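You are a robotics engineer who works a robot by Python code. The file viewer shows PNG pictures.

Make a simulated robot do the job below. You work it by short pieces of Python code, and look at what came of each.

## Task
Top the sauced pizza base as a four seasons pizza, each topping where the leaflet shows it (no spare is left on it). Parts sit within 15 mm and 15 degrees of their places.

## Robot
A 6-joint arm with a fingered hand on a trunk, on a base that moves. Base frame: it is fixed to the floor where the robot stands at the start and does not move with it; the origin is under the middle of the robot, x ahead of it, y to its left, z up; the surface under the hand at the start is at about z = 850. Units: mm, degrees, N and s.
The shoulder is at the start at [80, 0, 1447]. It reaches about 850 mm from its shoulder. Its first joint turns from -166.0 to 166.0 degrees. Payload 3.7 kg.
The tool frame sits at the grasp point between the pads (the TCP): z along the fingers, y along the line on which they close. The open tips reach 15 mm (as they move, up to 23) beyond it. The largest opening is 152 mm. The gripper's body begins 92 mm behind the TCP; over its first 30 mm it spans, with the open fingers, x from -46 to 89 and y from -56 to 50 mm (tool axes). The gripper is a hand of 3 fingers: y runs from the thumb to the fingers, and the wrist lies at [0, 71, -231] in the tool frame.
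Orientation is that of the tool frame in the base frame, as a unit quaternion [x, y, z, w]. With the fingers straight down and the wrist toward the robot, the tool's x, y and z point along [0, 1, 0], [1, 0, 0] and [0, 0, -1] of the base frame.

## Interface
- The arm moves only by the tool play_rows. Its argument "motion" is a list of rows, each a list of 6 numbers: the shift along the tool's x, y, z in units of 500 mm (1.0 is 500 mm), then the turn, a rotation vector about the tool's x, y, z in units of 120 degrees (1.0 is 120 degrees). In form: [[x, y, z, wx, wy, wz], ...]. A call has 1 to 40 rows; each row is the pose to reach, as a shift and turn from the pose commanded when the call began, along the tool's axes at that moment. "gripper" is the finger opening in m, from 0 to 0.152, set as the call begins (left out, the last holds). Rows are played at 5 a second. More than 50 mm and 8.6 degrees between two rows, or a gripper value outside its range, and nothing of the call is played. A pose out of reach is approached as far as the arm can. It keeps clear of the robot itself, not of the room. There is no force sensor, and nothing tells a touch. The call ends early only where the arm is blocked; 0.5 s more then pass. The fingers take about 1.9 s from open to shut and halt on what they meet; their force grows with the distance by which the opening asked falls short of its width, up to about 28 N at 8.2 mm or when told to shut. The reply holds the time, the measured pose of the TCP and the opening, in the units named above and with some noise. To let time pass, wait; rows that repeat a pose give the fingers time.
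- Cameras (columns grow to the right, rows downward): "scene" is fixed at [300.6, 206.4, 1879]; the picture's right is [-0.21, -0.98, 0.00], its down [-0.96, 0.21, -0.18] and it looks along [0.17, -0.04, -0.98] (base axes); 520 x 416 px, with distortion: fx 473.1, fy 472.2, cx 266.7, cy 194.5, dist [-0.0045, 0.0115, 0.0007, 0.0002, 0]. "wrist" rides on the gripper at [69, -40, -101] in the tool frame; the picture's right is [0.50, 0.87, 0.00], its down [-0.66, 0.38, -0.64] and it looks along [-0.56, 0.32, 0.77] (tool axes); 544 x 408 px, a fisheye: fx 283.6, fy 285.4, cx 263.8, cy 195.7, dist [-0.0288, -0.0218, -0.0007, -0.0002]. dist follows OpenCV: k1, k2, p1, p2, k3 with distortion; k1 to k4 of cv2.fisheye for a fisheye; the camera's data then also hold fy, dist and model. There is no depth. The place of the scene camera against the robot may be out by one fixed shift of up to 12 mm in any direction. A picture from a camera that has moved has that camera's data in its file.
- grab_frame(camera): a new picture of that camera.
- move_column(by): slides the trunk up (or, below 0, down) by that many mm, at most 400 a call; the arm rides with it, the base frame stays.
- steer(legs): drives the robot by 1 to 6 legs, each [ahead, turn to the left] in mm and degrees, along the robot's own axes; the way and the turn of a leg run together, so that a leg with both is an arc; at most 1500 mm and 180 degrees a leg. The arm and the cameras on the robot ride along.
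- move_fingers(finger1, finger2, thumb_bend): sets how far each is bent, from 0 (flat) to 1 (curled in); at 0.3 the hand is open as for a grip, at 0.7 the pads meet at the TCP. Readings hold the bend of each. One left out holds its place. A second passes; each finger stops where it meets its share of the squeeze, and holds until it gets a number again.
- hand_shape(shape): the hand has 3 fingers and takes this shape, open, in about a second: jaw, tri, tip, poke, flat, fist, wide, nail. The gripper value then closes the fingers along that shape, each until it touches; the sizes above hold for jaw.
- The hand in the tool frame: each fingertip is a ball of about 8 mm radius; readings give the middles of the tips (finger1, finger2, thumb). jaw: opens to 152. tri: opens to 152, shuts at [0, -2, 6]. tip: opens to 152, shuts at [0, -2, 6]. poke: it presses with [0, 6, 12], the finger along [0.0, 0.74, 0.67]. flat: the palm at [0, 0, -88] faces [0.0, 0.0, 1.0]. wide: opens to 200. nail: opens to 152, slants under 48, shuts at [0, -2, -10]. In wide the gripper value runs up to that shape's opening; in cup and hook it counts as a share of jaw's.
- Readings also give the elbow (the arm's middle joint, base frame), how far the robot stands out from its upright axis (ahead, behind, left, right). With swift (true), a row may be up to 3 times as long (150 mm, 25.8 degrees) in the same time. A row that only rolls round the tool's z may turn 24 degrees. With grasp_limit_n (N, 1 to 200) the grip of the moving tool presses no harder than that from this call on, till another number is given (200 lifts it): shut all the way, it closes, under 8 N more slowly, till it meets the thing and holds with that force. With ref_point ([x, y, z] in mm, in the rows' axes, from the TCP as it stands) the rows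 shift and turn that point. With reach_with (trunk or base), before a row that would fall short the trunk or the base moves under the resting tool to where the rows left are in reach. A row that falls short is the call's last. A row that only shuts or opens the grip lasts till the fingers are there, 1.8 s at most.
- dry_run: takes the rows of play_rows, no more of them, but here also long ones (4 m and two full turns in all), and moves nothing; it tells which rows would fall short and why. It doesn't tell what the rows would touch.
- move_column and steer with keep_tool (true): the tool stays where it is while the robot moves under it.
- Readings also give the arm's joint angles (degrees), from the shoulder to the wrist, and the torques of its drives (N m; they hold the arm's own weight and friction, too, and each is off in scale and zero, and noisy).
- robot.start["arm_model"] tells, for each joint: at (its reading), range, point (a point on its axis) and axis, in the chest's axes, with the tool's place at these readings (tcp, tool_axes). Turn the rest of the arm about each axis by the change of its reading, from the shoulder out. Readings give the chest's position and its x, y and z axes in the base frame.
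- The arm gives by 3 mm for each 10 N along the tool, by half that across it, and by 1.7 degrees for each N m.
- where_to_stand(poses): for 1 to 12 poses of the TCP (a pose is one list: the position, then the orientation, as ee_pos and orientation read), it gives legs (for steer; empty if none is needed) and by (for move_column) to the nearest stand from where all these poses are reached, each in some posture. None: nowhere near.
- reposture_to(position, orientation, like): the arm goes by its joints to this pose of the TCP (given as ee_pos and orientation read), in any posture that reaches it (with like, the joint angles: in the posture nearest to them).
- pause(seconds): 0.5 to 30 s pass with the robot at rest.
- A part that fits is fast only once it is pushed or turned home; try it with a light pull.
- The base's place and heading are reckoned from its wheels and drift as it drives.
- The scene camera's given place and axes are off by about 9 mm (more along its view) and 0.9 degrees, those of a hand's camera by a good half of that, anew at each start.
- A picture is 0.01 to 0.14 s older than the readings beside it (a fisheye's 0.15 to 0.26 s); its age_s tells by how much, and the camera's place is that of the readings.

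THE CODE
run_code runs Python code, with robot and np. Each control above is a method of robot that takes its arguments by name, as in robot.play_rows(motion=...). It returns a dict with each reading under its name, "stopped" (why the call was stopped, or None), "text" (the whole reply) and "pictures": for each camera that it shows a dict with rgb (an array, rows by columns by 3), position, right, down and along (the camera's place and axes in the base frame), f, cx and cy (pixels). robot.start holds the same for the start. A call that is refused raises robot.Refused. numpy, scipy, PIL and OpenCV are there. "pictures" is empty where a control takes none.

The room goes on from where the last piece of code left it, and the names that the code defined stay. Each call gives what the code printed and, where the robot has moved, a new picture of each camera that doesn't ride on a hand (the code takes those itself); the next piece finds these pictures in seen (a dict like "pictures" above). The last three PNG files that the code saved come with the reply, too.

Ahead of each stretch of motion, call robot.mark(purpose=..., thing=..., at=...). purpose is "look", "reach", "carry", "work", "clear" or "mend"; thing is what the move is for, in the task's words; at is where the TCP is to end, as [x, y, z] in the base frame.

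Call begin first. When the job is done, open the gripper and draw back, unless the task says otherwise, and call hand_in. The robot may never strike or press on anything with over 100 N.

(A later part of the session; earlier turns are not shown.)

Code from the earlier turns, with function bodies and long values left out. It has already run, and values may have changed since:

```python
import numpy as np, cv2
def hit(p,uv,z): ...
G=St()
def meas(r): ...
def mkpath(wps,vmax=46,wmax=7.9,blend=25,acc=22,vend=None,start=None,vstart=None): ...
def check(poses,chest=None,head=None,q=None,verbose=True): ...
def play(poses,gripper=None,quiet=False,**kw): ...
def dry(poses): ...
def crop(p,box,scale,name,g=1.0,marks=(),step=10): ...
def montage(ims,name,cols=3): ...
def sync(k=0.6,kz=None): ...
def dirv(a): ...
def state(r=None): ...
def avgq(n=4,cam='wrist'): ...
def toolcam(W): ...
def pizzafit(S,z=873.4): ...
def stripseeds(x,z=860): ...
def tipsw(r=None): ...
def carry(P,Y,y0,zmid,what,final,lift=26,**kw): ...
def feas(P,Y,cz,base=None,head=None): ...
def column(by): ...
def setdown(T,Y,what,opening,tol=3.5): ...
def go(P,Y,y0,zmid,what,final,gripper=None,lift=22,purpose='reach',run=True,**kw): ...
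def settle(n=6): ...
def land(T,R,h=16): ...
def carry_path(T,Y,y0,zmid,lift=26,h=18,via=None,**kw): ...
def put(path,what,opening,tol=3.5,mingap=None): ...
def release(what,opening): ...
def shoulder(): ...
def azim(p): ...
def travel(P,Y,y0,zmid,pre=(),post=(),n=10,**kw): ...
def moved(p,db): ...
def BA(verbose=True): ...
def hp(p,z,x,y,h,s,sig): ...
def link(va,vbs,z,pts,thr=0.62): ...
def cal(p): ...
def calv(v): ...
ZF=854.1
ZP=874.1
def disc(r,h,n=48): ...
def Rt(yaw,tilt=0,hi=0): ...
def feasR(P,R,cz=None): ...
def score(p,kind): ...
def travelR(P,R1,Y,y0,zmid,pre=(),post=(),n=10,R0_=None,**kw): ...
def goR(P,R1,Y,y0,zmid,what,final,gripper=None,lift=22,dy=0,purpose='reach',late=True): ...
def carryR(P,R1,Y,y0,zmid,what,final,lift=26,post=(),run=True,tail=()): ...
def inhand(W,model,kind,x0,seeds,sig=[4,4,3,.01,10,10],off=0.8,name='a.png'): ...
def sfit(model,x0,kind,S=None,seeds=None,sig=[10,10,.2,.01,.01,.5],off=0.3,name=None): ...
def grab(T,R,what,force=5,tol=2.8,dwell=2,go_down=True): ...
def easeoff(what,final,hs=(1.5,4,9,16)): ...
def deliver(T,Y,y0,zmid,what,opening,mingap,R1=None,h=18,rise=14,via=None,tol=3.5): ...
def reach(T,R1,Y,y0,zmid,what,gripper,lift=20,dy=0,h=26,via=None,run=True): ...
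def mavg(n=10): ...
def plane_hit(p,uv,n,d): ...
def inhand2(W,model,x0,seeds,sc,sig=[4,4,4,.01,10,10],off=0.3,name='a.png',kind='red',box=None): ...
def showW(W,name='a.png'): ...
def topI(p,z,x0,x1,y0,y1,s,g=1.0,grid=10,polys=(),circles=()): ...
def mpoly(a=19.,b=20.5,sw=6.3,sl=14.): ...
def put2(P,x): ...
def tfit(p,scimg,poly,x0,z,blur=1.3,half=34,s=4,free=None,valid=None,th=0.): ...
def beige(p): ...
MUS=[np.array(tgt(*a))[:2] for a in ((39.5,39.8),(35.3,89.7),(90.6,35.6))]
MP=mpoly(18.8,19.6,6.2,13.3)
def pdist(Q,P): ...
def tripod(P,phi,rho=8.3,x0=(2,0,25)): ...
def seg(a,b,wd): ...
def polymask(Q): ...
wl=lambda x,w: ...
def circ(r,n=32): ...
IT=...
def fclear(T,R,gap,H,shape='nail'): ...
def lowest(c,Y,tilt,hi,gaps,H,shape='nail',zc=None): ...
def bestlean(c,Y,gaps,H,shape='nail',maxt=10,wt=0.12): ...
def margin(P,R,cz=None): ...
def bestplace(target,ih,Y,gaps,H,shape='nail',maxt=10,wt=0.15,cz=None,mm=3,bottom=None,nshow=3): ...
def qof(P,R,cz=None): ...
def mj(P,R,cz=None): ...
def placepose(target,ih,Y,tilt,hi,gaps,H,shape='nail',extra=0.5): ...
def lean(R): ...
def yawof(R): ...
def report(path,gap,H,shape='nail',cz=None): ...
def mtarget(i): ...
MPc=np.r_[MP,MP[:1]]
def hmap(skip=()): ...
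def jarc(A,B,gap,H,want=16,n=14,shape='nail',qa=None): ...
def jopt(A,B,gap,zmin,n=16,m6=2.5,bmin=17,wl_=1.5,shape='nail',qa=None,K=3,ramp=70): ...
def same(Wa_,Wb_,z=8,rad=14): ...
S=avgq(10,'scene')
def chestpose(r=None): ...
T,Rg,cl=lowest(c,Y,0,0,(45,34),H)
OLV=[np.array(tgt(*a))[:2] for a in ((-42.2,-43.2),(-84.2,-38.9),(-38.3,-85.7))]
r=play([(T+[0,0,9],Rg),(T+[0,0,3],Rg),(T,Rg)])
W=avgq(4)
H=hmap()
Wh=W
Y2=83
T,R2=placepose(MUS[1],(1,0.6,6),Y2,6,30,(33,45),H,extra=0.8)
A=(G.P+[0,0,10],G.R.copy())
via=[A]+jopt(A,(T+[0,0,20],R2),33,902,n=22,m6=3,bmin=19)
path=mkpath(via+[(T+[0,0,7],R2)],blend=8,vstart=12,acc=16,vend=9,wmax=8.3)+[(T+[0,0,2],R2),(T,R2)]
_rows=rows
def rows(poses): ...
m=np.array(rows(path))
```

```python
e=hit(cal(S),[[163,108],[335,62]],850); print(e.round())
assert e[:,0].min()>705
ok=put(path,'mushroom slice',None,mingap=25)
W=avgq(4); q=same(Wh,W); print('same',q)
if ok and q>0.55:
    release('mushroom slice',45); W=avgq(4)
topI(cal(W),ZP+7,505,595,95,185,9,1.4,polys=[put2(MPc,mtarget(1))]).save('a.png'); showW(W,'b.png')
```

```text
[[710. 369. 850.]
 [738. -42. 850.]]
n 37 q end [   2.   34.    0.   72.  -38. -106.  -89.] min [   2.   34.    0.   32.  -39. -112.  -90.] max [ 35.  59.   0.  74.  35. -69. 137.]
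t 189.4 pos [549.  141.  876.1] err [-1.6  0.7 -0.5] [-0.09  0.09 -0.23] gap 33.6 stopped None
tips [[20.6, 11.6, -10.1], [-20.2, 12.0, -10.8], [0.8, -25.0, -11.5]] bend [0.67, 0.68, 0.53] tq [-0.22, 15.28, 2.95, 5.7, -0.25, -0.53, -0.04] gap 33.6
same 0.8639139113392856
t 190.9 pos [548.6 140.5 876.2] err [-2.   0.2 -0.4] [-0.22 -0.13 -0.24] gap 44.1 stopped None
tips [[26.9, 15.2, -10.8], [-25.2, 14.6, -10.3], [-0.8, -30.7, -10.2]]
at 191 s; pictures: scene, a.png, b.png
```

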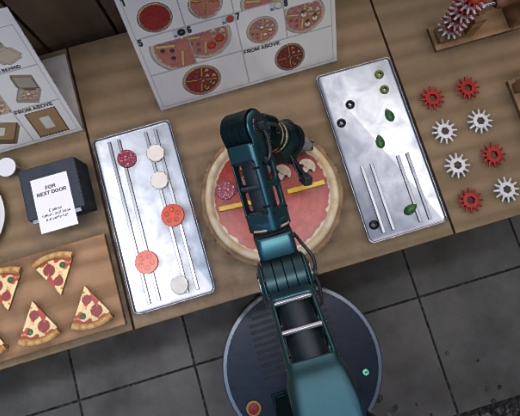

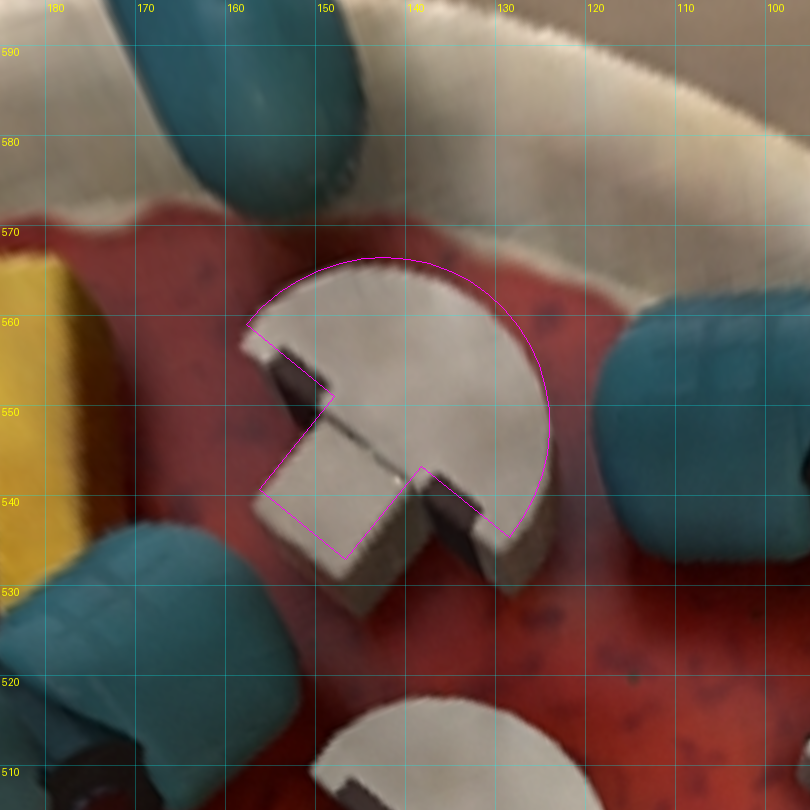

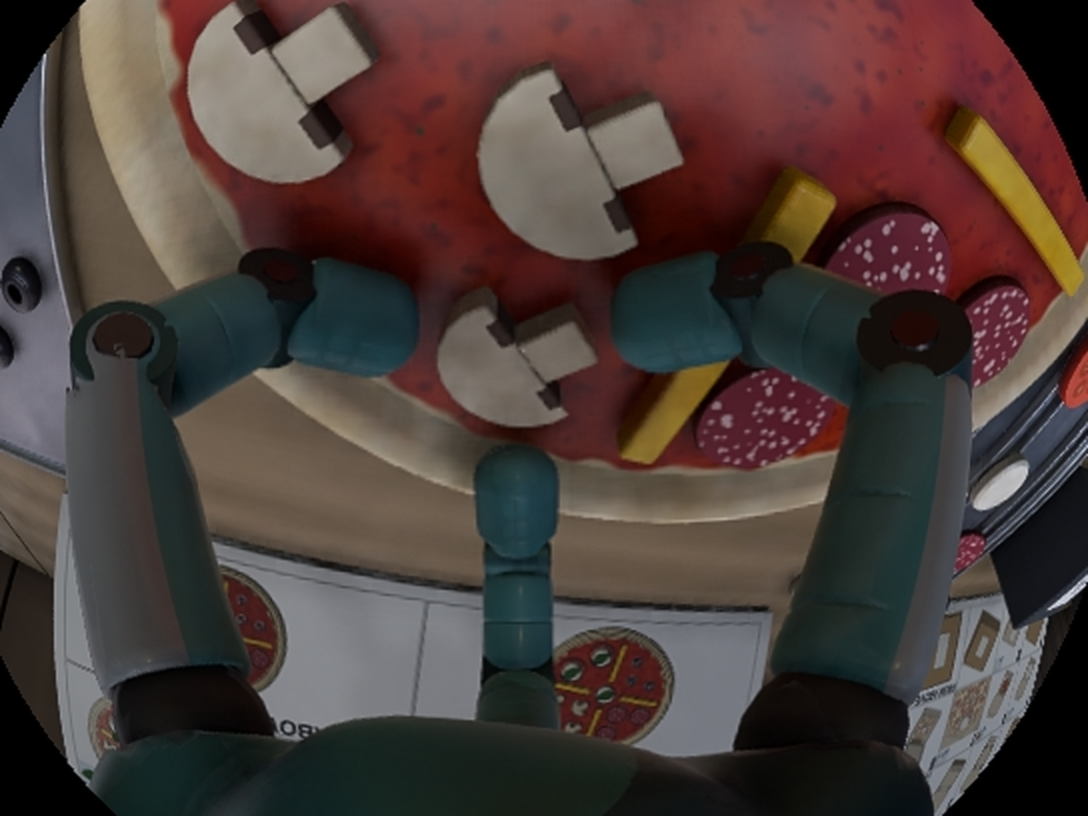

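```python
IT['m2']=(MP,tuple(mtarget(1)+[-1.5,0.5,0]),ZP+7)
S=avgq(12,'scene'); Sc=cal(S)
def dark(p): a=p['rgb'].astype(np.float32).mean(-1); return -np.clip(a,40,130)
Ox={}
for k,x0 in (('1',(628,-48.7)),('2',(590,-19.3)),('3',(351,-35.5))):
    x,q=tfit(Sc,dark(S),lambda r:circ(r),[*x0,0,10.3],ZF+5,half=22); print(k,x.round(1),round(q,3)); Ox[k]=x[:2]
montage([topI(Sc,ZF+5,x[0]-40,x[0]+40,x[1]-50,x[1]+30,7,circles=[(x[0],x[1],10.5)]) for x in Ox.values()],'a.png')
for k in '123':
    IT['O'+k]=(circ(10.5),(*Ox[k],0),ZF+8.5)
for k,ys in (('1',(135,140,145)),('2',(95,110,125,140)),('3',(95,110,125,140))):
    H=hmap(('O'+k,))
    for Yv in ys:
        for shp in ('nail','tip'):
            tilt,hi,Tt,cl=bestlean(Ox[k],Yv,(31,21),H,shape=shp,maxt=10,wt=0.1)
            print(k,Yv,shp,'lean',tilt,hi,'T',Tt.round(1),'tip h',(fclear(Tt,Rt(Yv,tilt,hi),21,H,shp)[1][:,2]-ZF).round(1),mj(Tt,Rt(Yv,tilt,hi)),feasR(Tt,Rt(Yv,tilt,hi)))
```

```text
1 [628.  -48.8   5.    9.9] 0.887
2 [589.6 -19.4   4.3   9.9] 0.902
3 [351.  -36.4   2.7  11.3] 0.912
1 135 nail lean 0 0 T [628.  -48.8 852.4] tip h [8.5 8.5 8.5] J6  67 b17  28(J4)
1 135 tip lean 0 0 T [628.  -48.8 869.2] tip h [8.8 8.8 8.8] J6  61 b24  27(J7)
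1 140 nail lean 0 0 T [628.  -48.8 852.4] tip h [8.5 8.5 8.5] J6  67 b19  22(J7)
1 140 tip lean 0 0 T [628.  -48.8 869.2] tip h [8.8 8.8 8.8] J6  62 b26  20(J7)
1 145 nail lean 0 0 T [628.  -48.8 852.4] tip h [8.5 8.5 8.5] J6  68 b21  14(J7)
1 145 tip lean 0 0 T [628.  -48.8 869.2] tip h [8.8 8.8 8.8] J6  63 b28  13(J7)
2 95 nail lean 4 100 T [589.5 -18.7 854.2] tip h [11.  10.8  9. ] J6  39 b21  33(J4)
2 95 tip lean 4 100 T [589.7 -19.8 871.1] tip h [11.4 11.2  9.4] J6  35 b27  35(J6)
2 110 nail lean 8 60 T [590.3 -18.1 854.6] tip h [ 9.7 13.2  9. ] J6  44 b41  44(J6)
2 110 tip lean 8 60 T [589.1 -20.1 871.3] tip h [10.  13.5  9.3] J6  41 b45  41(J6)
2 125 nail lean 8 60 T [590.3 -18.1 855. ] tip h [ 9.5 13.6  9.9] J6  49 b47  34(J7)
2 125 tip lean 8 60 T [589.1 -20.1 871.6] tip h [ 9.8 13.9 10.2] J6  46 b50  33(J7)
2 140 nail lean 8 40 T [590.7 -18.4 856. ] tip h [ 9.6 14.  12.5] J6  55 b54  17(J7)
2 140 tip lean 10 80 T [589.4 -20.4 871.4] tip h [ 9.5 14.3  9.5] J6  49 b49  15(J7)
3 95 nail lean 4 280 T [351.1 -37.1 857.6] tip h [13.  13.2 15. ] J6  22 b100  22(J6)
3 95 tip lean 4 280 T [350.9 -36.  874.4] tip h [13.3 13.5 15.3] J6  19 b102  19(J6)
3 110 nail lean 4 320 T [351.5 -36.9 857.9] tip h [12.9 14.  15.1] J6  31 b104  30(J4)
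3 110 tip lean 10 340 T [350.  -36.  873.7] tip h [10.3 14.5 15.5] J6  35 b110  24(J4)
3 125 nail lean 4 340 T [351.7 -36.6 857.8] tip h [12.8 14.  15. ] J6  37 b106  15(J7)
3 125 tip lean 8 0 T [350.1 -36.4 874.1] tip h [11.2 14.9 15.3] J6  37 b110  14(J7)
3 140 nail lean 2 320 T [351.3 -36.6 858.3] tip h [14.1 14.1 15. ] J6  38 b106  -2(J7)
3 140 tip lean 2 320 T [350.8 -36.3 875.1] tip h [14.4 14.4 15.3] J6  34 b108  -2(J7)
at 191 s; pictures: a.png
```

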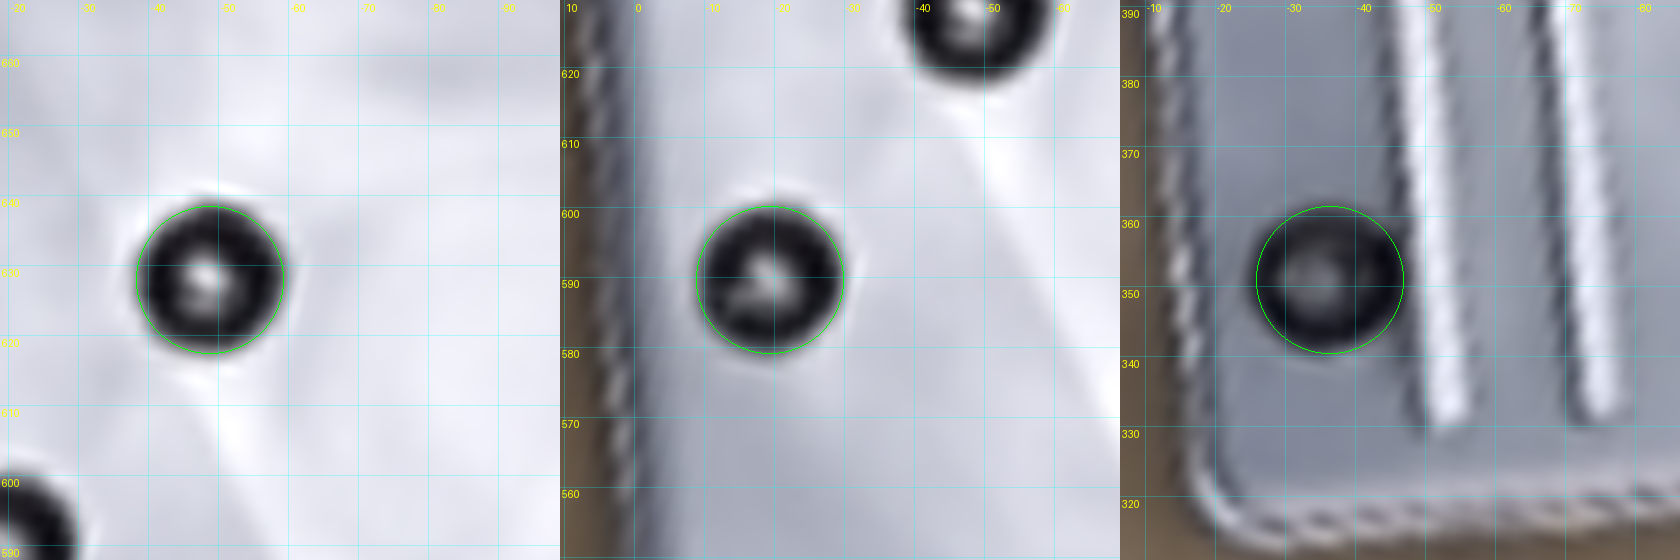

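```python
BIAS=np.array([-2.1,-1.0]); sync(0.6,0.6)
H=hmap(('O1',)); Y=143; T,Rg,cl=lowest(Ox['1']+BIAS,Y,0,0,(45,21),H); print(T,cl)
A=(G.P+[0,0,15],G.R.copy())
wps=[A]+jopt(A,(T+[0,0,20],Rg),45,902,n=10,wl_=3,bmin=20,ramp=110)+[(T+[0,0,8],Rg)]
path=mkpath(wps,blend=10,vstart=9,acc=14,vend=9)+[(T+[0,0,2.5],Rg),(T,Rg)]
assert check(path); report(path,45,hmap()); r=dry(path)
if 'every row' in r['text']:
    robot.mark(purpose='reach',thing='black olive',at=[float(v) for v in np.round(T)])
    r=play(path); state(); print((tipsw()-[0,0,ZF]).round(1))
    W=avgq(3); showW(W,'b.png'); topI(toolcam(W),6,-35,35,-35,35,8,1.4).save('a.png')
```

```text
[625.89328012 -49.75055153 852.39888522] [0.         0.00905337 0.00327172]
n 14 q end [  24.   50.    0.   36.  -16.  -48. -155.] min [   1.   35.    0.   36.  -40. -107. -157.] max [ 24.  50.   0.  74. -15. -48. -90.]
[549. 140. 885.] yaw   83 lean  6 J6   8 b60 clear 10
[555. 130. 897.] yaw   86 lean  5 J6   9 b60 clear 16
[565. 110. 905.] yaw   92 lean  3 J6  13 b57 clear 22
[577.  86. 910.] yaw   99 lean  1 J6  18 b54 clear 38
[587.  64. 910.] yaw  106 lean  1 J6  24 b52 clear 29
[596.  42. 908.] yaw  114 lean  1 J6  31 b49 clear 43
[605.  19. 904.] yaw  122 lean  1 J6  37 b47 clear 51
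[612.  -4. 898.] yaw  129 lean  1 J6  44 b43 clear 38
[619. -24. 889.] yaw  135 lean  1 J6  51 b38 clear 28
[623. -39. 879.] yaw  140 lean  0 J6  57 b33 clear 25
[626. -49. 869.] yaw  143 lean  0 J6  62 b28 clear 17
[626. -50. 860.] yaw  143 lean  0 J6  64 b25 clear 8
[626. -50. 855.] yaw  143 lean  0 J6  66 b23 clear 3
[626. -50. 852.] yaw  143 lean  0 J6  67 b22 clear 0
every row is in reach
fingertips at the last pose, as now bent (base frame): [[599.0, -61.0, 863.0], [630.0, -20.0, 862.0], [652.0, -68.0, 862.0]]
t 194.0 pos [627.9 -49.  853.4] err [2.  0.8 1. ] [ 0.26 -0.   -0.02] gap 43.9 stopped None
tips [[26.0, 15.5, -9.9], [-26.2, 15.0, -10.2], [-0.8, -30.7, -10.2]] bend [0.63, 0.63, 0.5] tq [-0.37, 18.19, 3.27, 6.14, -0.09, 0.25, 0.07] gap 43.9
[[599.9 -60.5   9.1]
 [631.7 -19.1   9.6]
 [652.9 -66.9   9.4]]
at 194 s; pictures: scene, b.png, a.png
```

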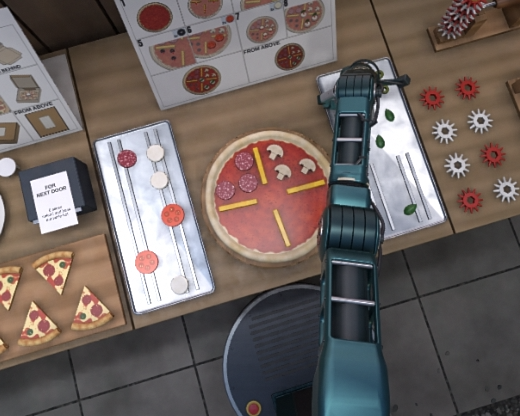

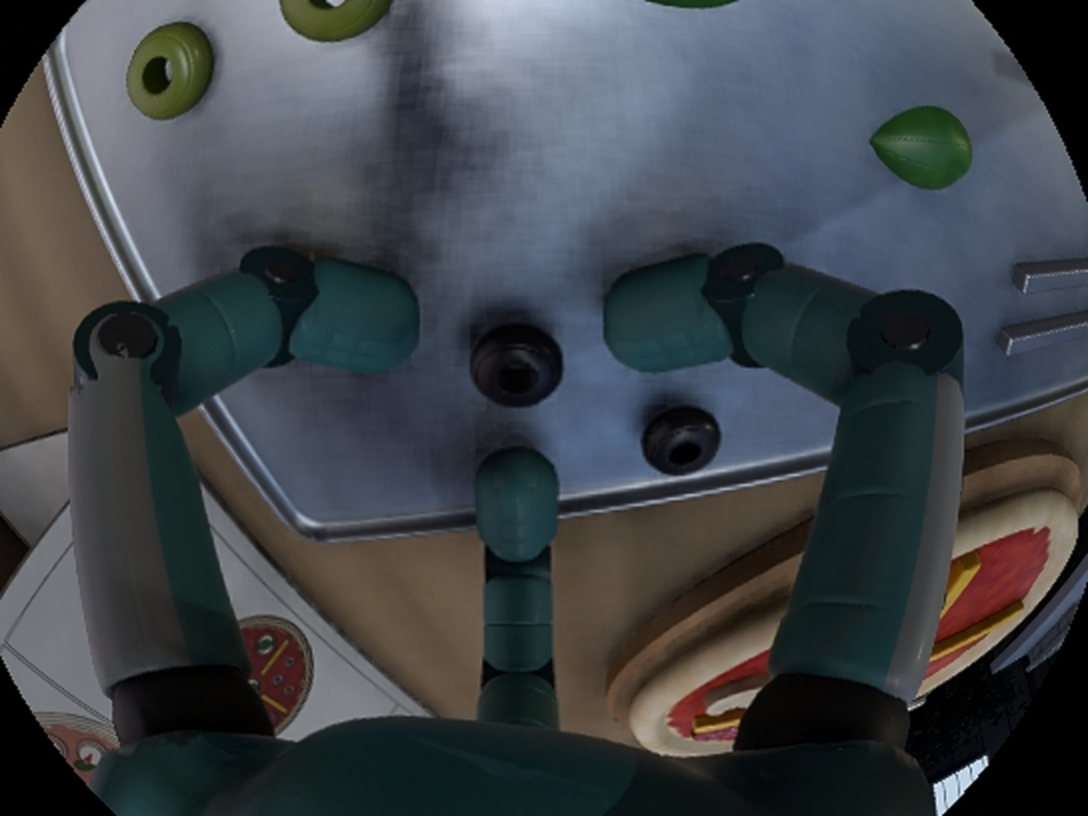

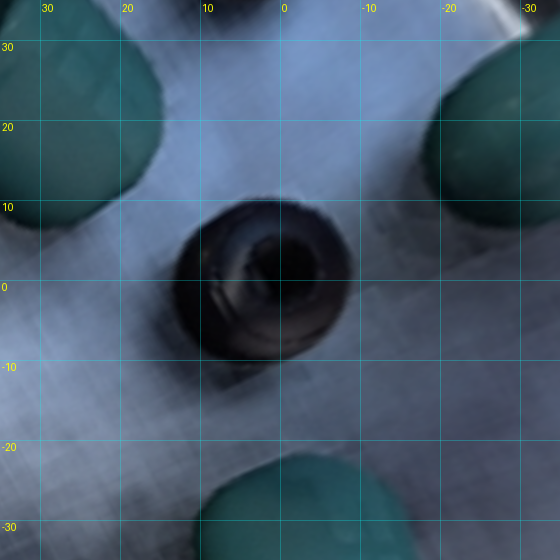

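```python
T=G.P+[0,0,-0.4]
robot.mark(purpose='reach',thing='black olive',at=[float(v) for v in np.round(T)])
r=play([(T,Rg)]*3,gripper=0,grasp_limit_n=5); state()
if G.last['finger_gap']>10:
    easeoff('black olive',[*OLV[0],874],hs=(2,7,14,22))
W=avgq(4); showW(W,'b.png'); crop(toolcam(W),(210,125,320,230),7,'a.png',2.2,[],step=10)
```

```text
t 195.1 pos [627.4 -48.7 851.8] err [ 1.5  1.1 -0.2] [ 0.26 -0.   -0.02] gap 23.9 stopped None
tips [[16.1, 9.2, -9.2], [-16.7, 9.6, -10.0], [-0.1, -20.5, -10.0]] bend [0.71, 0.7, 0.56] tq [-0.44, 18.37, 3.1, 5.84, 0.0, 0.05, -0.02] gap 23.9
t 196.3 pos [628.1 -48.8 875. ] err [2.2 1.  1. ] [ 0.26 -0.   -0.02] gap 16.8 stopped None
tips [[12.7, 8.3, -10.0], [-13.6, 7.3, -10.5], [-0.4, -18.3, -9.7]] bend [0.72, 0.72, 0.57] tq [-0.15, 19.22, 3.09, 6.25, -0.07, 0.07, 0.09] gap 16.8
at 196 s; pictures: scene, b.png, a.png
```

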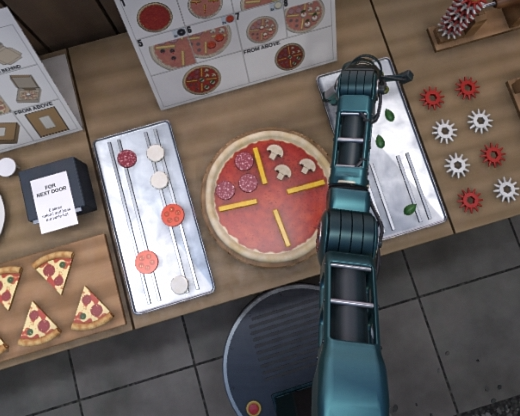

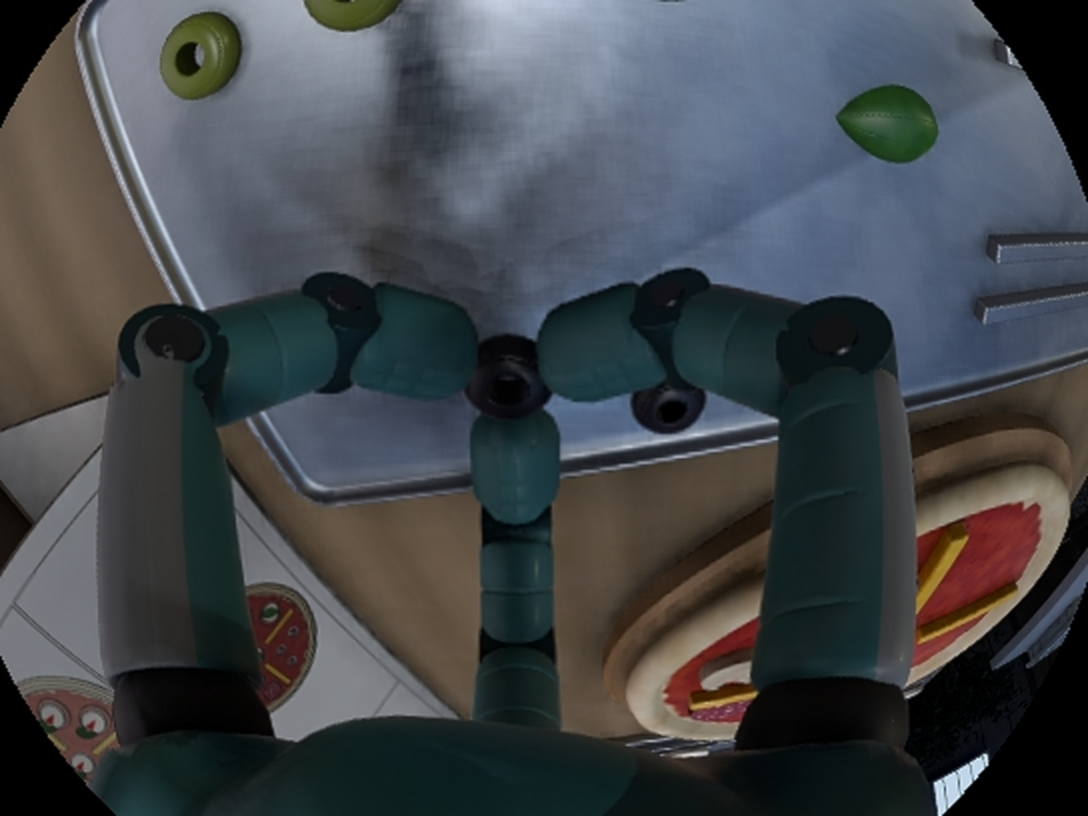

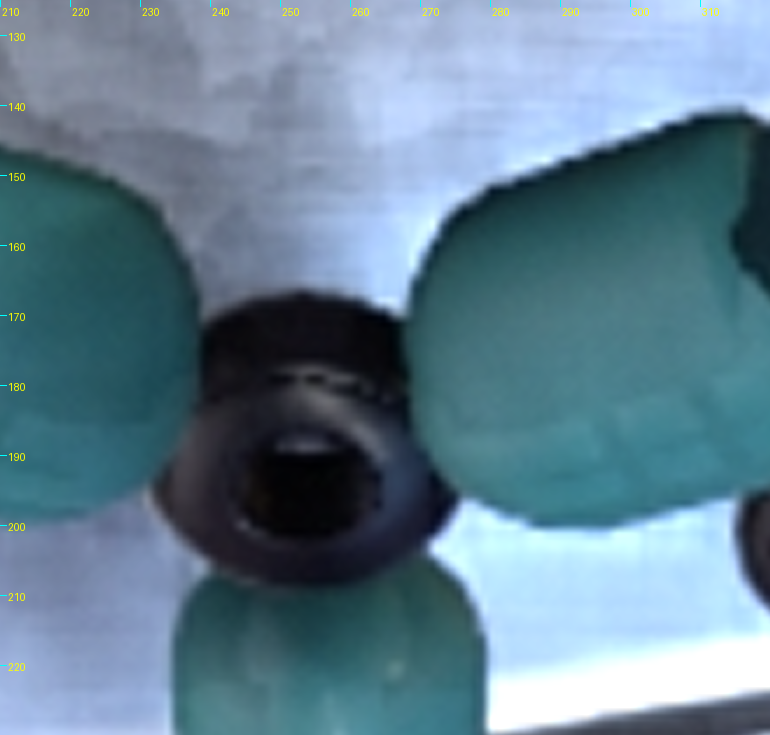

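```python
del IT['O1']
for i,o in enumerate(OLV): IT['o%d'%i]=(circ(10.5),(*o,0),ZP+10)
for i,o in enumerate(OLV):
    Hh=hmap(('o%d'%i,))
    for Yv in (135,150,165):
        print('o',i,Yv,end=' '); bestplace(o,(0,0,7),Yv,(17,32),Hh,mm=-100,nshow=1,wt=0.3,maxt=6)
for i in range(3): del IT['o%d'%i]
```

```text
o 0 135 lean 2 160 T [410.2 206.7 878.9] cl [0.1 0.  5.8] margin 15.0
o 0 150 lean 6 120 T [410.1 207.3 877.3] cl [0.9 0.  2.7] margin 21.0
o 0 165 lean 6 100 T [410.3 207.4 875.3] cl [1.4 0.  0.2] margin 13.0
o 1 135 lean 2 80 T [411.1 249.1 872.9] cl [0.1 0.1 0. ] margin 15.0
o 1 150 lean 2 80 T [411.1 249.1 875.2] cl [2.2 0.2 0. ] margin 22.0
o 1 165 lean 4 60 T [411.3 249.3 875.7] cl [1.6 0.  0.2] margin 21.0
o 2 135 lean 4 220 T [368.1 198.7 874. ] cl [0.  0.2 0.4] margin 12.0
o 2 150 lean 2 220 T [368.2 198.9 872.9] cl [0.3 0.  0.2] margin 21.0
o 2 165 lean 2 20 T [368.7 199.1 873.2] cl [0.  0.5 0.6] margin 15.0
at 196 s; pictures: none, as the robot has not moved
```

```python
H=hmap(); sync(0.6,0.6); Wh=W
Y2=152; T,R2=placepose(OLV[0],(0,0,7),Y2,0,0,(17,32),H,extra=1.2)
A=(G.P+[0,0,12],G.R.copy())
via=[A]+jopt(A,(T+[0,0,24],R2),17,903,n=12,wl_=3,ramp=110,bmin=20)
path=mkpath(via+[(T+[0,0,7],R2)],blend=12,vstart=12,acc=16,vend=9)+[(T+[0,0,2],R2),(T,R2)]
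assert check(path); report(path,17,H)
ok=put(path,'black olive',None,mingap=12)
W=avgq(4); q=same(Wh,W,rad=10); print('same',q)
if ok and q>0.5:
    release('black olive',33); W=avgq(4)
topI(cal(W),ZP+9,T[0]-40,T[0]+40,T[1]-40,T[1]+40,8,1.6,circles=[(*OLV[0],10.5)]).save('a.png'); showW(W,'b.png')
```

```text
T [410.4 206.6 873.6] cl [1.2 1.2 1.2]
n 13 q end [  -9.    4.    0.  118.  -26.  -90. -146.] min [  -9.    4.    0.   47.  -26.  -95. -158.] max [  24.   48.    0.  120.  -14.  -57. -146.]
[626. -47. 886.] yaw  143 lean  0 J6  58 b33 clear 33
[611. -26. 896.] yaw  142 lean  1 J6  50 b45 clear 36
[585.   6. 905.] yaw  141 lean  1 J6  41 b60 clear 48
[557.  41. 908.] yaw  141 lean  0 J6  34 b72 clear 33
[528.  75. 908.] yaw  142 lean  1 J6  30 b83 clear 24
[499. 109. 907.] yaw  144 lean  1 J6  27 b91 clear 28
[469. 143. 906.] yaw  145 lean  1 J6  23 b98 clear 27
[441. 174. 903.] yaw  148 lean  0 J6  21 b103 clear 24
[421. 196. 900.] yaw  151 lean  0 J6  20 b106 clear 27
[411. 206. 889.] yaw  152 lean  0 J6  21 b107 clear 17
[410. 207. 881.] yaw  152 lean  0 J6  23 b106 clear 8
[410. 207. 876.] yaw  152 lean  0 J6  24 b105 clear 3
[410. 207. 874.] yaw  152 lean  0 J6  25 b105 clear 1
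n 13 q end [  -9.    4.    0.  118.  -26.  -90. -146.] min [  -9.    4.    0.   47.  -26.  -95. -158.] max [  24.   48.    0.  120.  -14.  -57. -146.]
t 199.3 pos [408.3 206.3 871.7] err [-2.1 -0.3 -1.9] [0.2  0.12 0.01] gap 16.7 stopped None
tips [[12.7, 8.3, -10.0], [-13.6, 7.3, -10.5], [-0.4, -18.3, -9.7]] bend [0.72, 0.72, 0.57] tq [-0.27, 8.51, 2.88, 5.46, -0.14, 0.17, 0.08] gap 16.7
same 0.5751876530997032
t 200.6 pos [408.5 206.3 871.7] err [-1.9 -0.3 -1.9] [ 0.16 -0.04  0.1 ] gap 31.5 stopped None
tips [[21.0, 11.7, -10.0], [-21.9, 12.0, -10.2], [-0.5, -25.2, -10.5]]
at 201 s; pictures: scene, a.png, b.png
```

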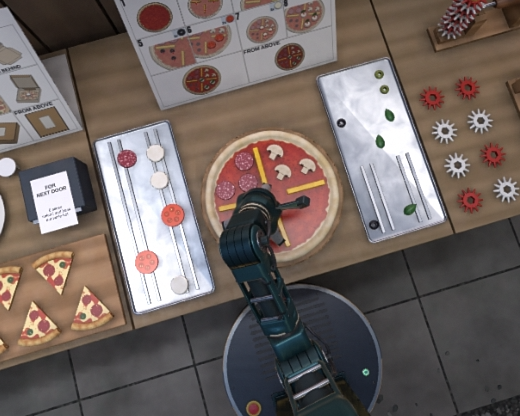

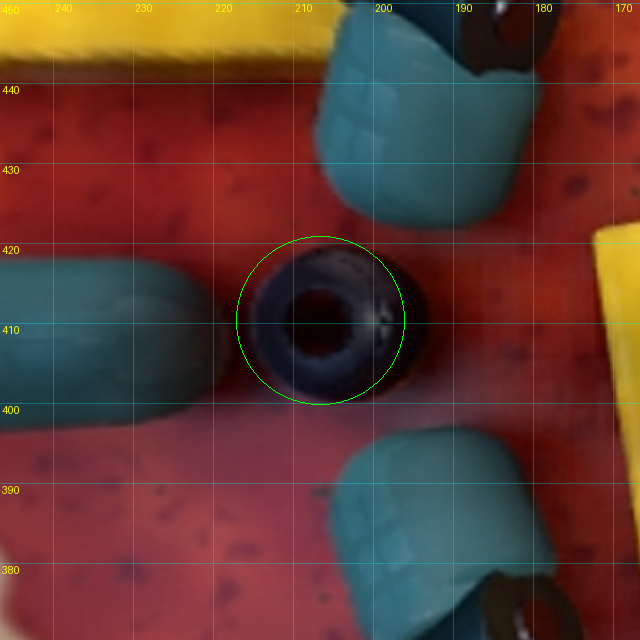

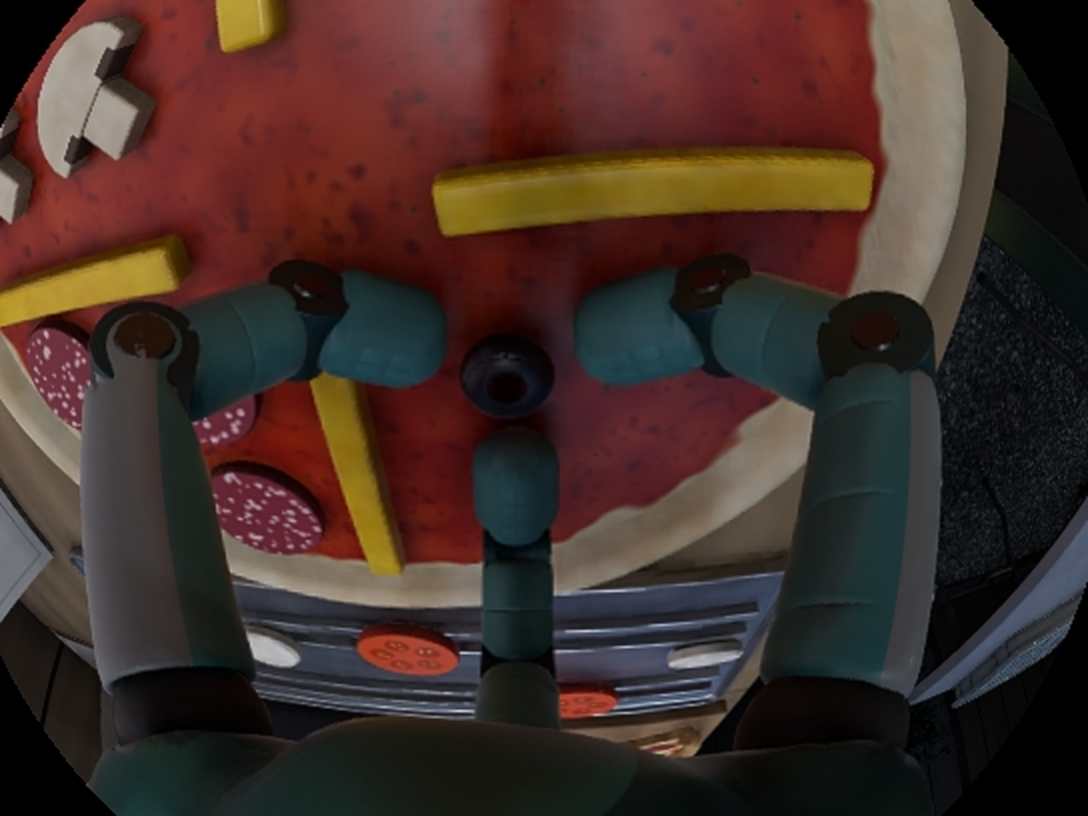

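```python
IT['o0']=(circ(10.5),(410,206.6,0),ZP+10); BIAS=np.array([-1.5,-1.0]); sync(0.6,0.6)
H=hmap(('O2',)); Y=97; c=Ox['2']+1.5*dirv(274.6)[:2]
T,Rg,cl=lowest(c,Y,4,90,(33,20),H); T[:2]+=BIAS; print(T,cl,(fclear(T,Rg,20,H)[1][:,2]-ZF).round(1))
A=(G.P+[0,0,18],G.R.copy())
wps=[A]+jopt(A,(T+[0,0,24],Rg),33,904,n=10,wl_=3,bmin=20,ramp=130)+[(T+[0,0,8],Rg)]
path=mkpath(wps,blend=10,vstart=9,acc=14,vend=9)+[(T+[0,0,2.5],Rg),(T,Rg)]
assert check(path); report(path,33,hmap()); r=dry(path)
if 'every row' in r['text']:
    robot.mark(purpose='reach',thing='black olive',at=[float(v) for v in np.round(T)])
    r=play(path); state(); print((tipsw()-[0,0,ZF]).round(1))
    W=avgq(3); showW(W,'b.png'); topI(toolcam(W),6,-35,35,-35,35,8,1.4).save('a.png')
```

```text
[588.20370507 -21.14525458 854.11469113] [1.79134942 0.45013271 0.        ] [10.7 10.9  8.9]
n 15 q end [  20.   49.    0.   39.  -34.  -76. -106.] min [  -9.    5.    0.   39.  -37.  -99. -146.] max [  20.   49.    0.  120.  -25.  -76. -106.]
[409. 206. 881.] yaw  152 lean  0 J6  23 b106 clear 8
[414. 201. 894.] yaw  150 lean  0 J6  20 b107 clear 21
[427. 188. 901.] yaw  144 lean  0 J6  18 b105 clear 25
[443. 170. 909.] yaw  137 lean  1 J6  17 b102 clear 29
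[461. 150. 914.] yaw  130 lean  1 J6  16 b98 clear 40
[483. 126. 916.] yaw  122 lean  1 J6  16 b92 clear 36
[505.  99. 914.] yaw  115 lean  1 J6  16 b84 clear 35
[529.  68. 911.] yaw  108 lean  0 J6  18 b74 clear 31
[553.  35. 904.] yaw  103 lean  1 J6  21 b61 clear 25
[572.   8. 894.] yaw  100 lean  2 J6  26 b49 clear 33
[584. -13. 883.] yaw   98 lean  3 J6  31 b38 clear 25
[588. -21. 870.] yaw   97 lean  4 J6  36 b31 clear 16
[588. -21. 862.] yaw   97 lean  4 J6  37 b29 clear 8
[588. -21. 857.] yaw   97 lean  4 J6  39 b27 clear 2
[588. -21. 854.] yaw   97 lean  4 J6  39 b26 clear -0
every row is in reach
fingertips at the last pose, as now bent (base frame): [[566.0, -12.0, 865.0], [608.0, -7.0, 866.0], [592.0, -46.0, 863.0]]
t 203.9 pos [588.1 -21.6 855.2] err [-0.1 -0.5  1.1] [-0.21 -0.01  0.22] gap 31.7 stopped None
tips [[21.0, 11.7, -10.0], [-21.7, 12.0, -10.6], [-0.5, -25.2, -10.5]] bend [0.67, 0.67, 0.53] tq [-0.22, 18.68, 3.18, 6.04, -0.4, -0.24, -0.03] gap 31.7
[[565.8 -13.3  11.7]
 [608.1  -7.7  12.6]
 [591.8 -47.2   9.9]]
at 204 s; pictures: scene, b.png, a.png
```

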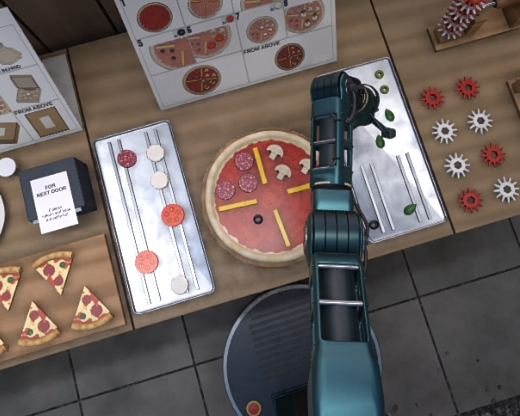

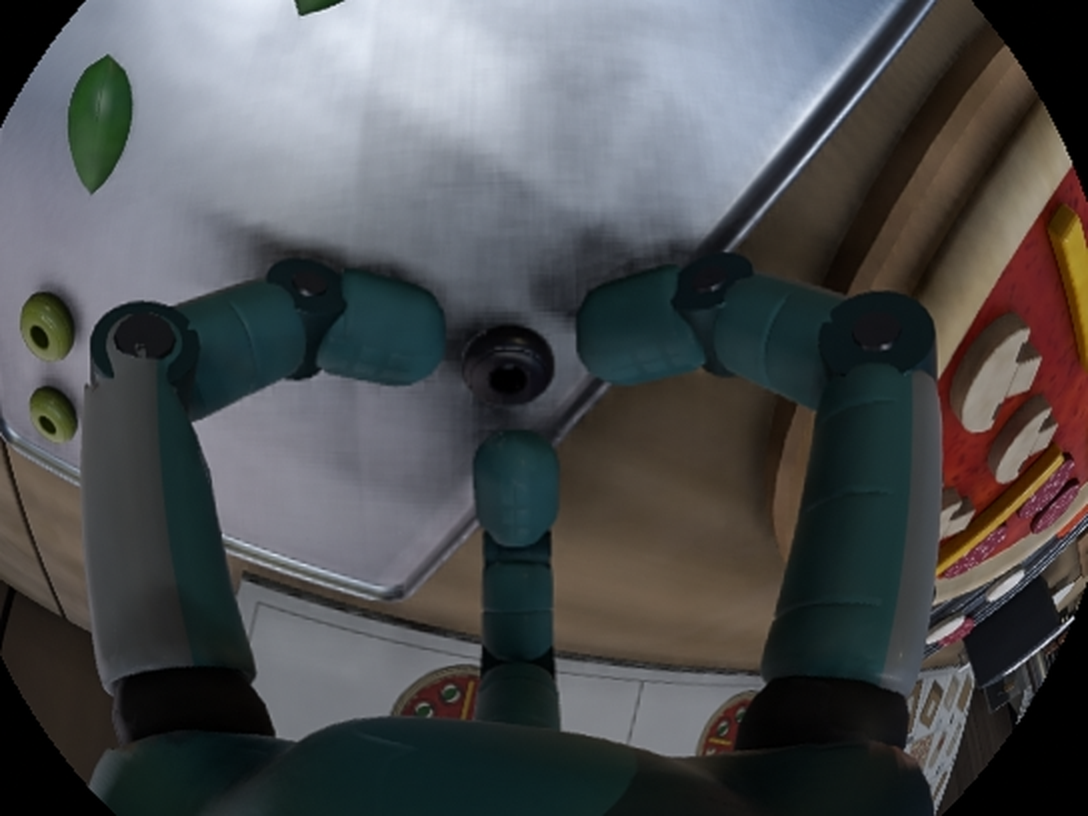

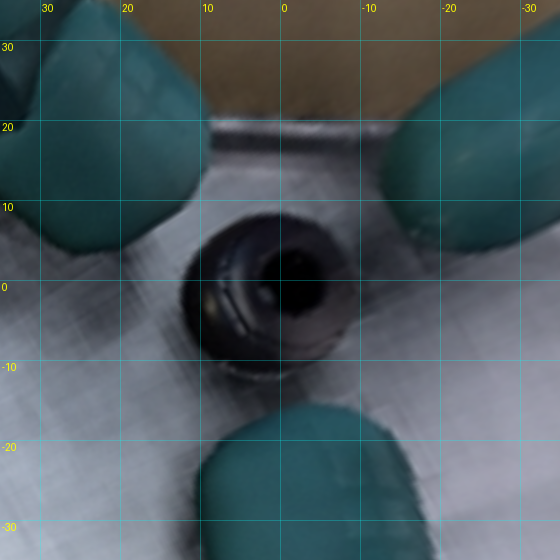

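```python
T=G.P+[0,0,-2.0]
robot.mark(purpose='reach',thing='black olive',at=[float(v) for v in np.round(T)])
r=play([(T+[0,0,1],Rg),(T,Rg),(T,Rg)],gripper=0,grasp_limit_n=5); state(); print((tipsw()-[0,0,ZF]).round(1))
if G.last['finger_gap']>10:
    easeoff('black olive',[*OLV[1],874],hs=(2,7,14,22))
W=avgq(4); showW(W,'b.png'); crop(toolcam(W),(210,125,320,230),7,'a.png',2.2,[],step=10)
```

```text
t 205.0 pos [588.5 -20.7 853.8] err [0.3 0.4 1.7] [-0.21 -0.01  0.22] gap 17.5 stopped None
tips [[14.9, 8.2, -10.0], [-13.6, 8.1, -10.4], [0.5, -17.4, -10.2]] bend [0.71, 0.71, 0.57] tq [-0.35, 17.96, 2.86, 5.45, -0.34, -0.18, 0.03] gap 17.5
[[572.7 -15.1  10.1]
 [601.  -11.7  10.7]
 [590.2 -38.7   8.7]]
t 206.2 pos [589.3 -18.9 876.3] err [1.1 2.2 2.2] [-0.21 -0.01  0.22] gap 16.6 stopped None
tips [[14.3, 7.8, -10.0], [-13.6, 8.1, -10.4], [0.3, -16.0, -9.7]] bend [0.72, 0.72, 0.58] tq [-0.14, 18.48, 3.0, 5.96, -0.4, -0.26, -0.02] gap 16.6
at 206 s; pictures: scene, b.png, a.png
```

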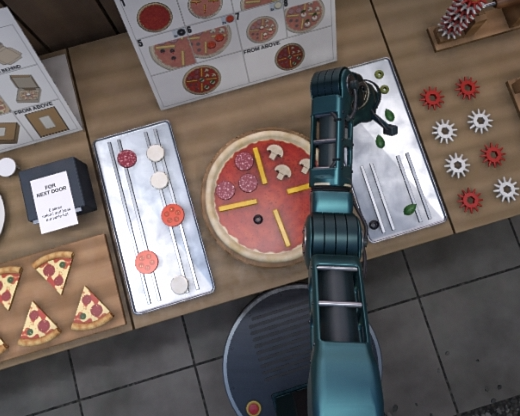

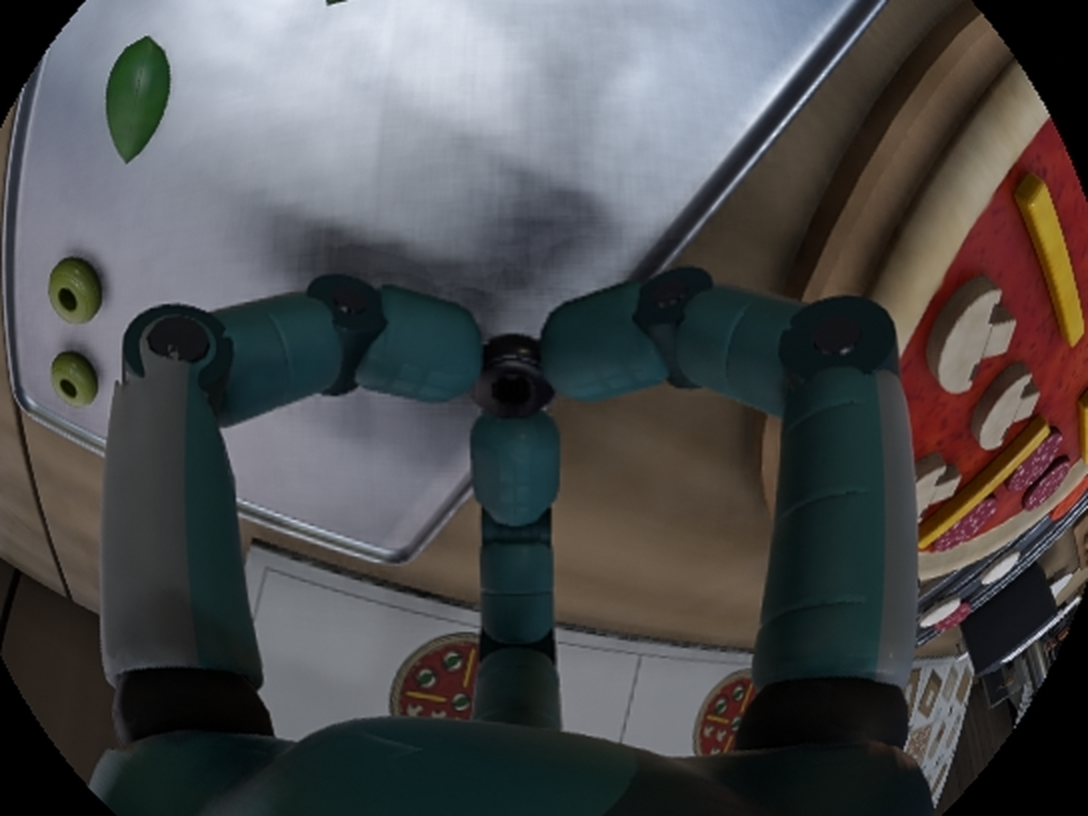

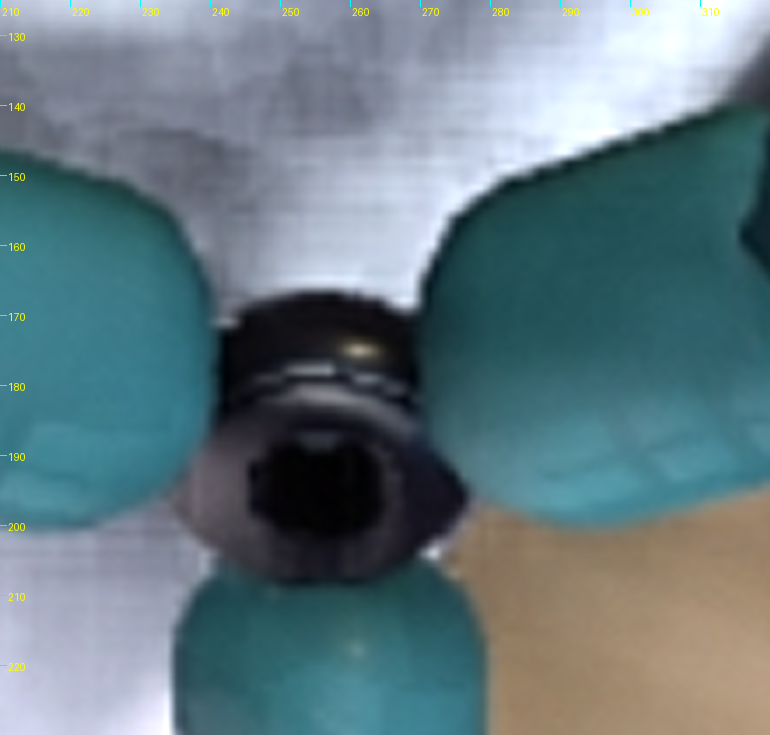

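```python
del IT['O2']; H=hmap(); sync(0.6,0.4); Wh=W
Y2=136; T,R2=placepose(OLV[1],(0,0,7),Y2,2,80,(17,32),H,extra=2.5)
A=(G.P+[0,0,12],G.R.copy())
via=[A]+jopt(A,(T+[0,0,24],R2),17,904,n=12,wl_=3,ramp=130,bmin=20)
path=mkpath(via+[(T+[0,0,7],R2)],blend=12,vstart=12,acc=16,vend=9)+[(T+[0,0,2],R2),(T,R2)]
assert check(path); cl=[fclear(p_,r_,17,H)[0].min() for p_,r_ in path]; print(np.round(cl)); assert min(cl[:-3])>10
ok=put(path,'black olive',None,mingap=12)
W=avgq(4); q=same(Wh,W,rad=10); print('same',q)
if ok and q>0.4:
    release('black olive',33); W=avgq(4)
topI(cal(W),ZP+9,T[0]-40,T[0]+40,T[1]-55,T[1]+25,8,1.6,circles=[(*o,10.5) for o in OLV]).save('a.png')
S=avgq(12,'scene'); Sc=cal(S); topI(Sc,ZF+6,305,405,-95,5,8,1.2,circles=[(351,-35.3,10.3)]).save('b.png')
```

```text
T [411.1 249.1 875.5] cl [2.7 2.5 2.7]
n 13 q end [ -17.    9.    0.  113.  -35. -100. -126.] min [ -17.    9.    0.   49.  -39. -105. -129.] max [  19.   47.    0.  115.  -34.  -83. -111.]
[33. 44. 28. 25. 27. 27. 33. 21. 28. 19. 10.  5.  3.]
n 13 q end [ -17.    9.    0.  113.  -35. -100. -126.] min [ -17.    9.    0.   49.  -39. -105. -129.] max [  19.   47.    0.  115.  -34.  -83. -111.]
t 209.3 pos [411.2 248.5 875.2] err [ 0.1 -0.6 -0.3] [-0.13  0.13 -0.2 ] gap 16.4 stopped None
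tips [[13.9, 8.0, -11.2], [-13.6, 8.1, -10.4], [0.0, -15.1, -11.3]] bend [0.72, 0.72, 0.58] tq [-0.56, 9.36, 3.13, 5.7, -0.26, -0.06, 0.04] gap 16.4
same 0.2861572863350469
at 209 s; pictures: scene, a.png, b.png
```

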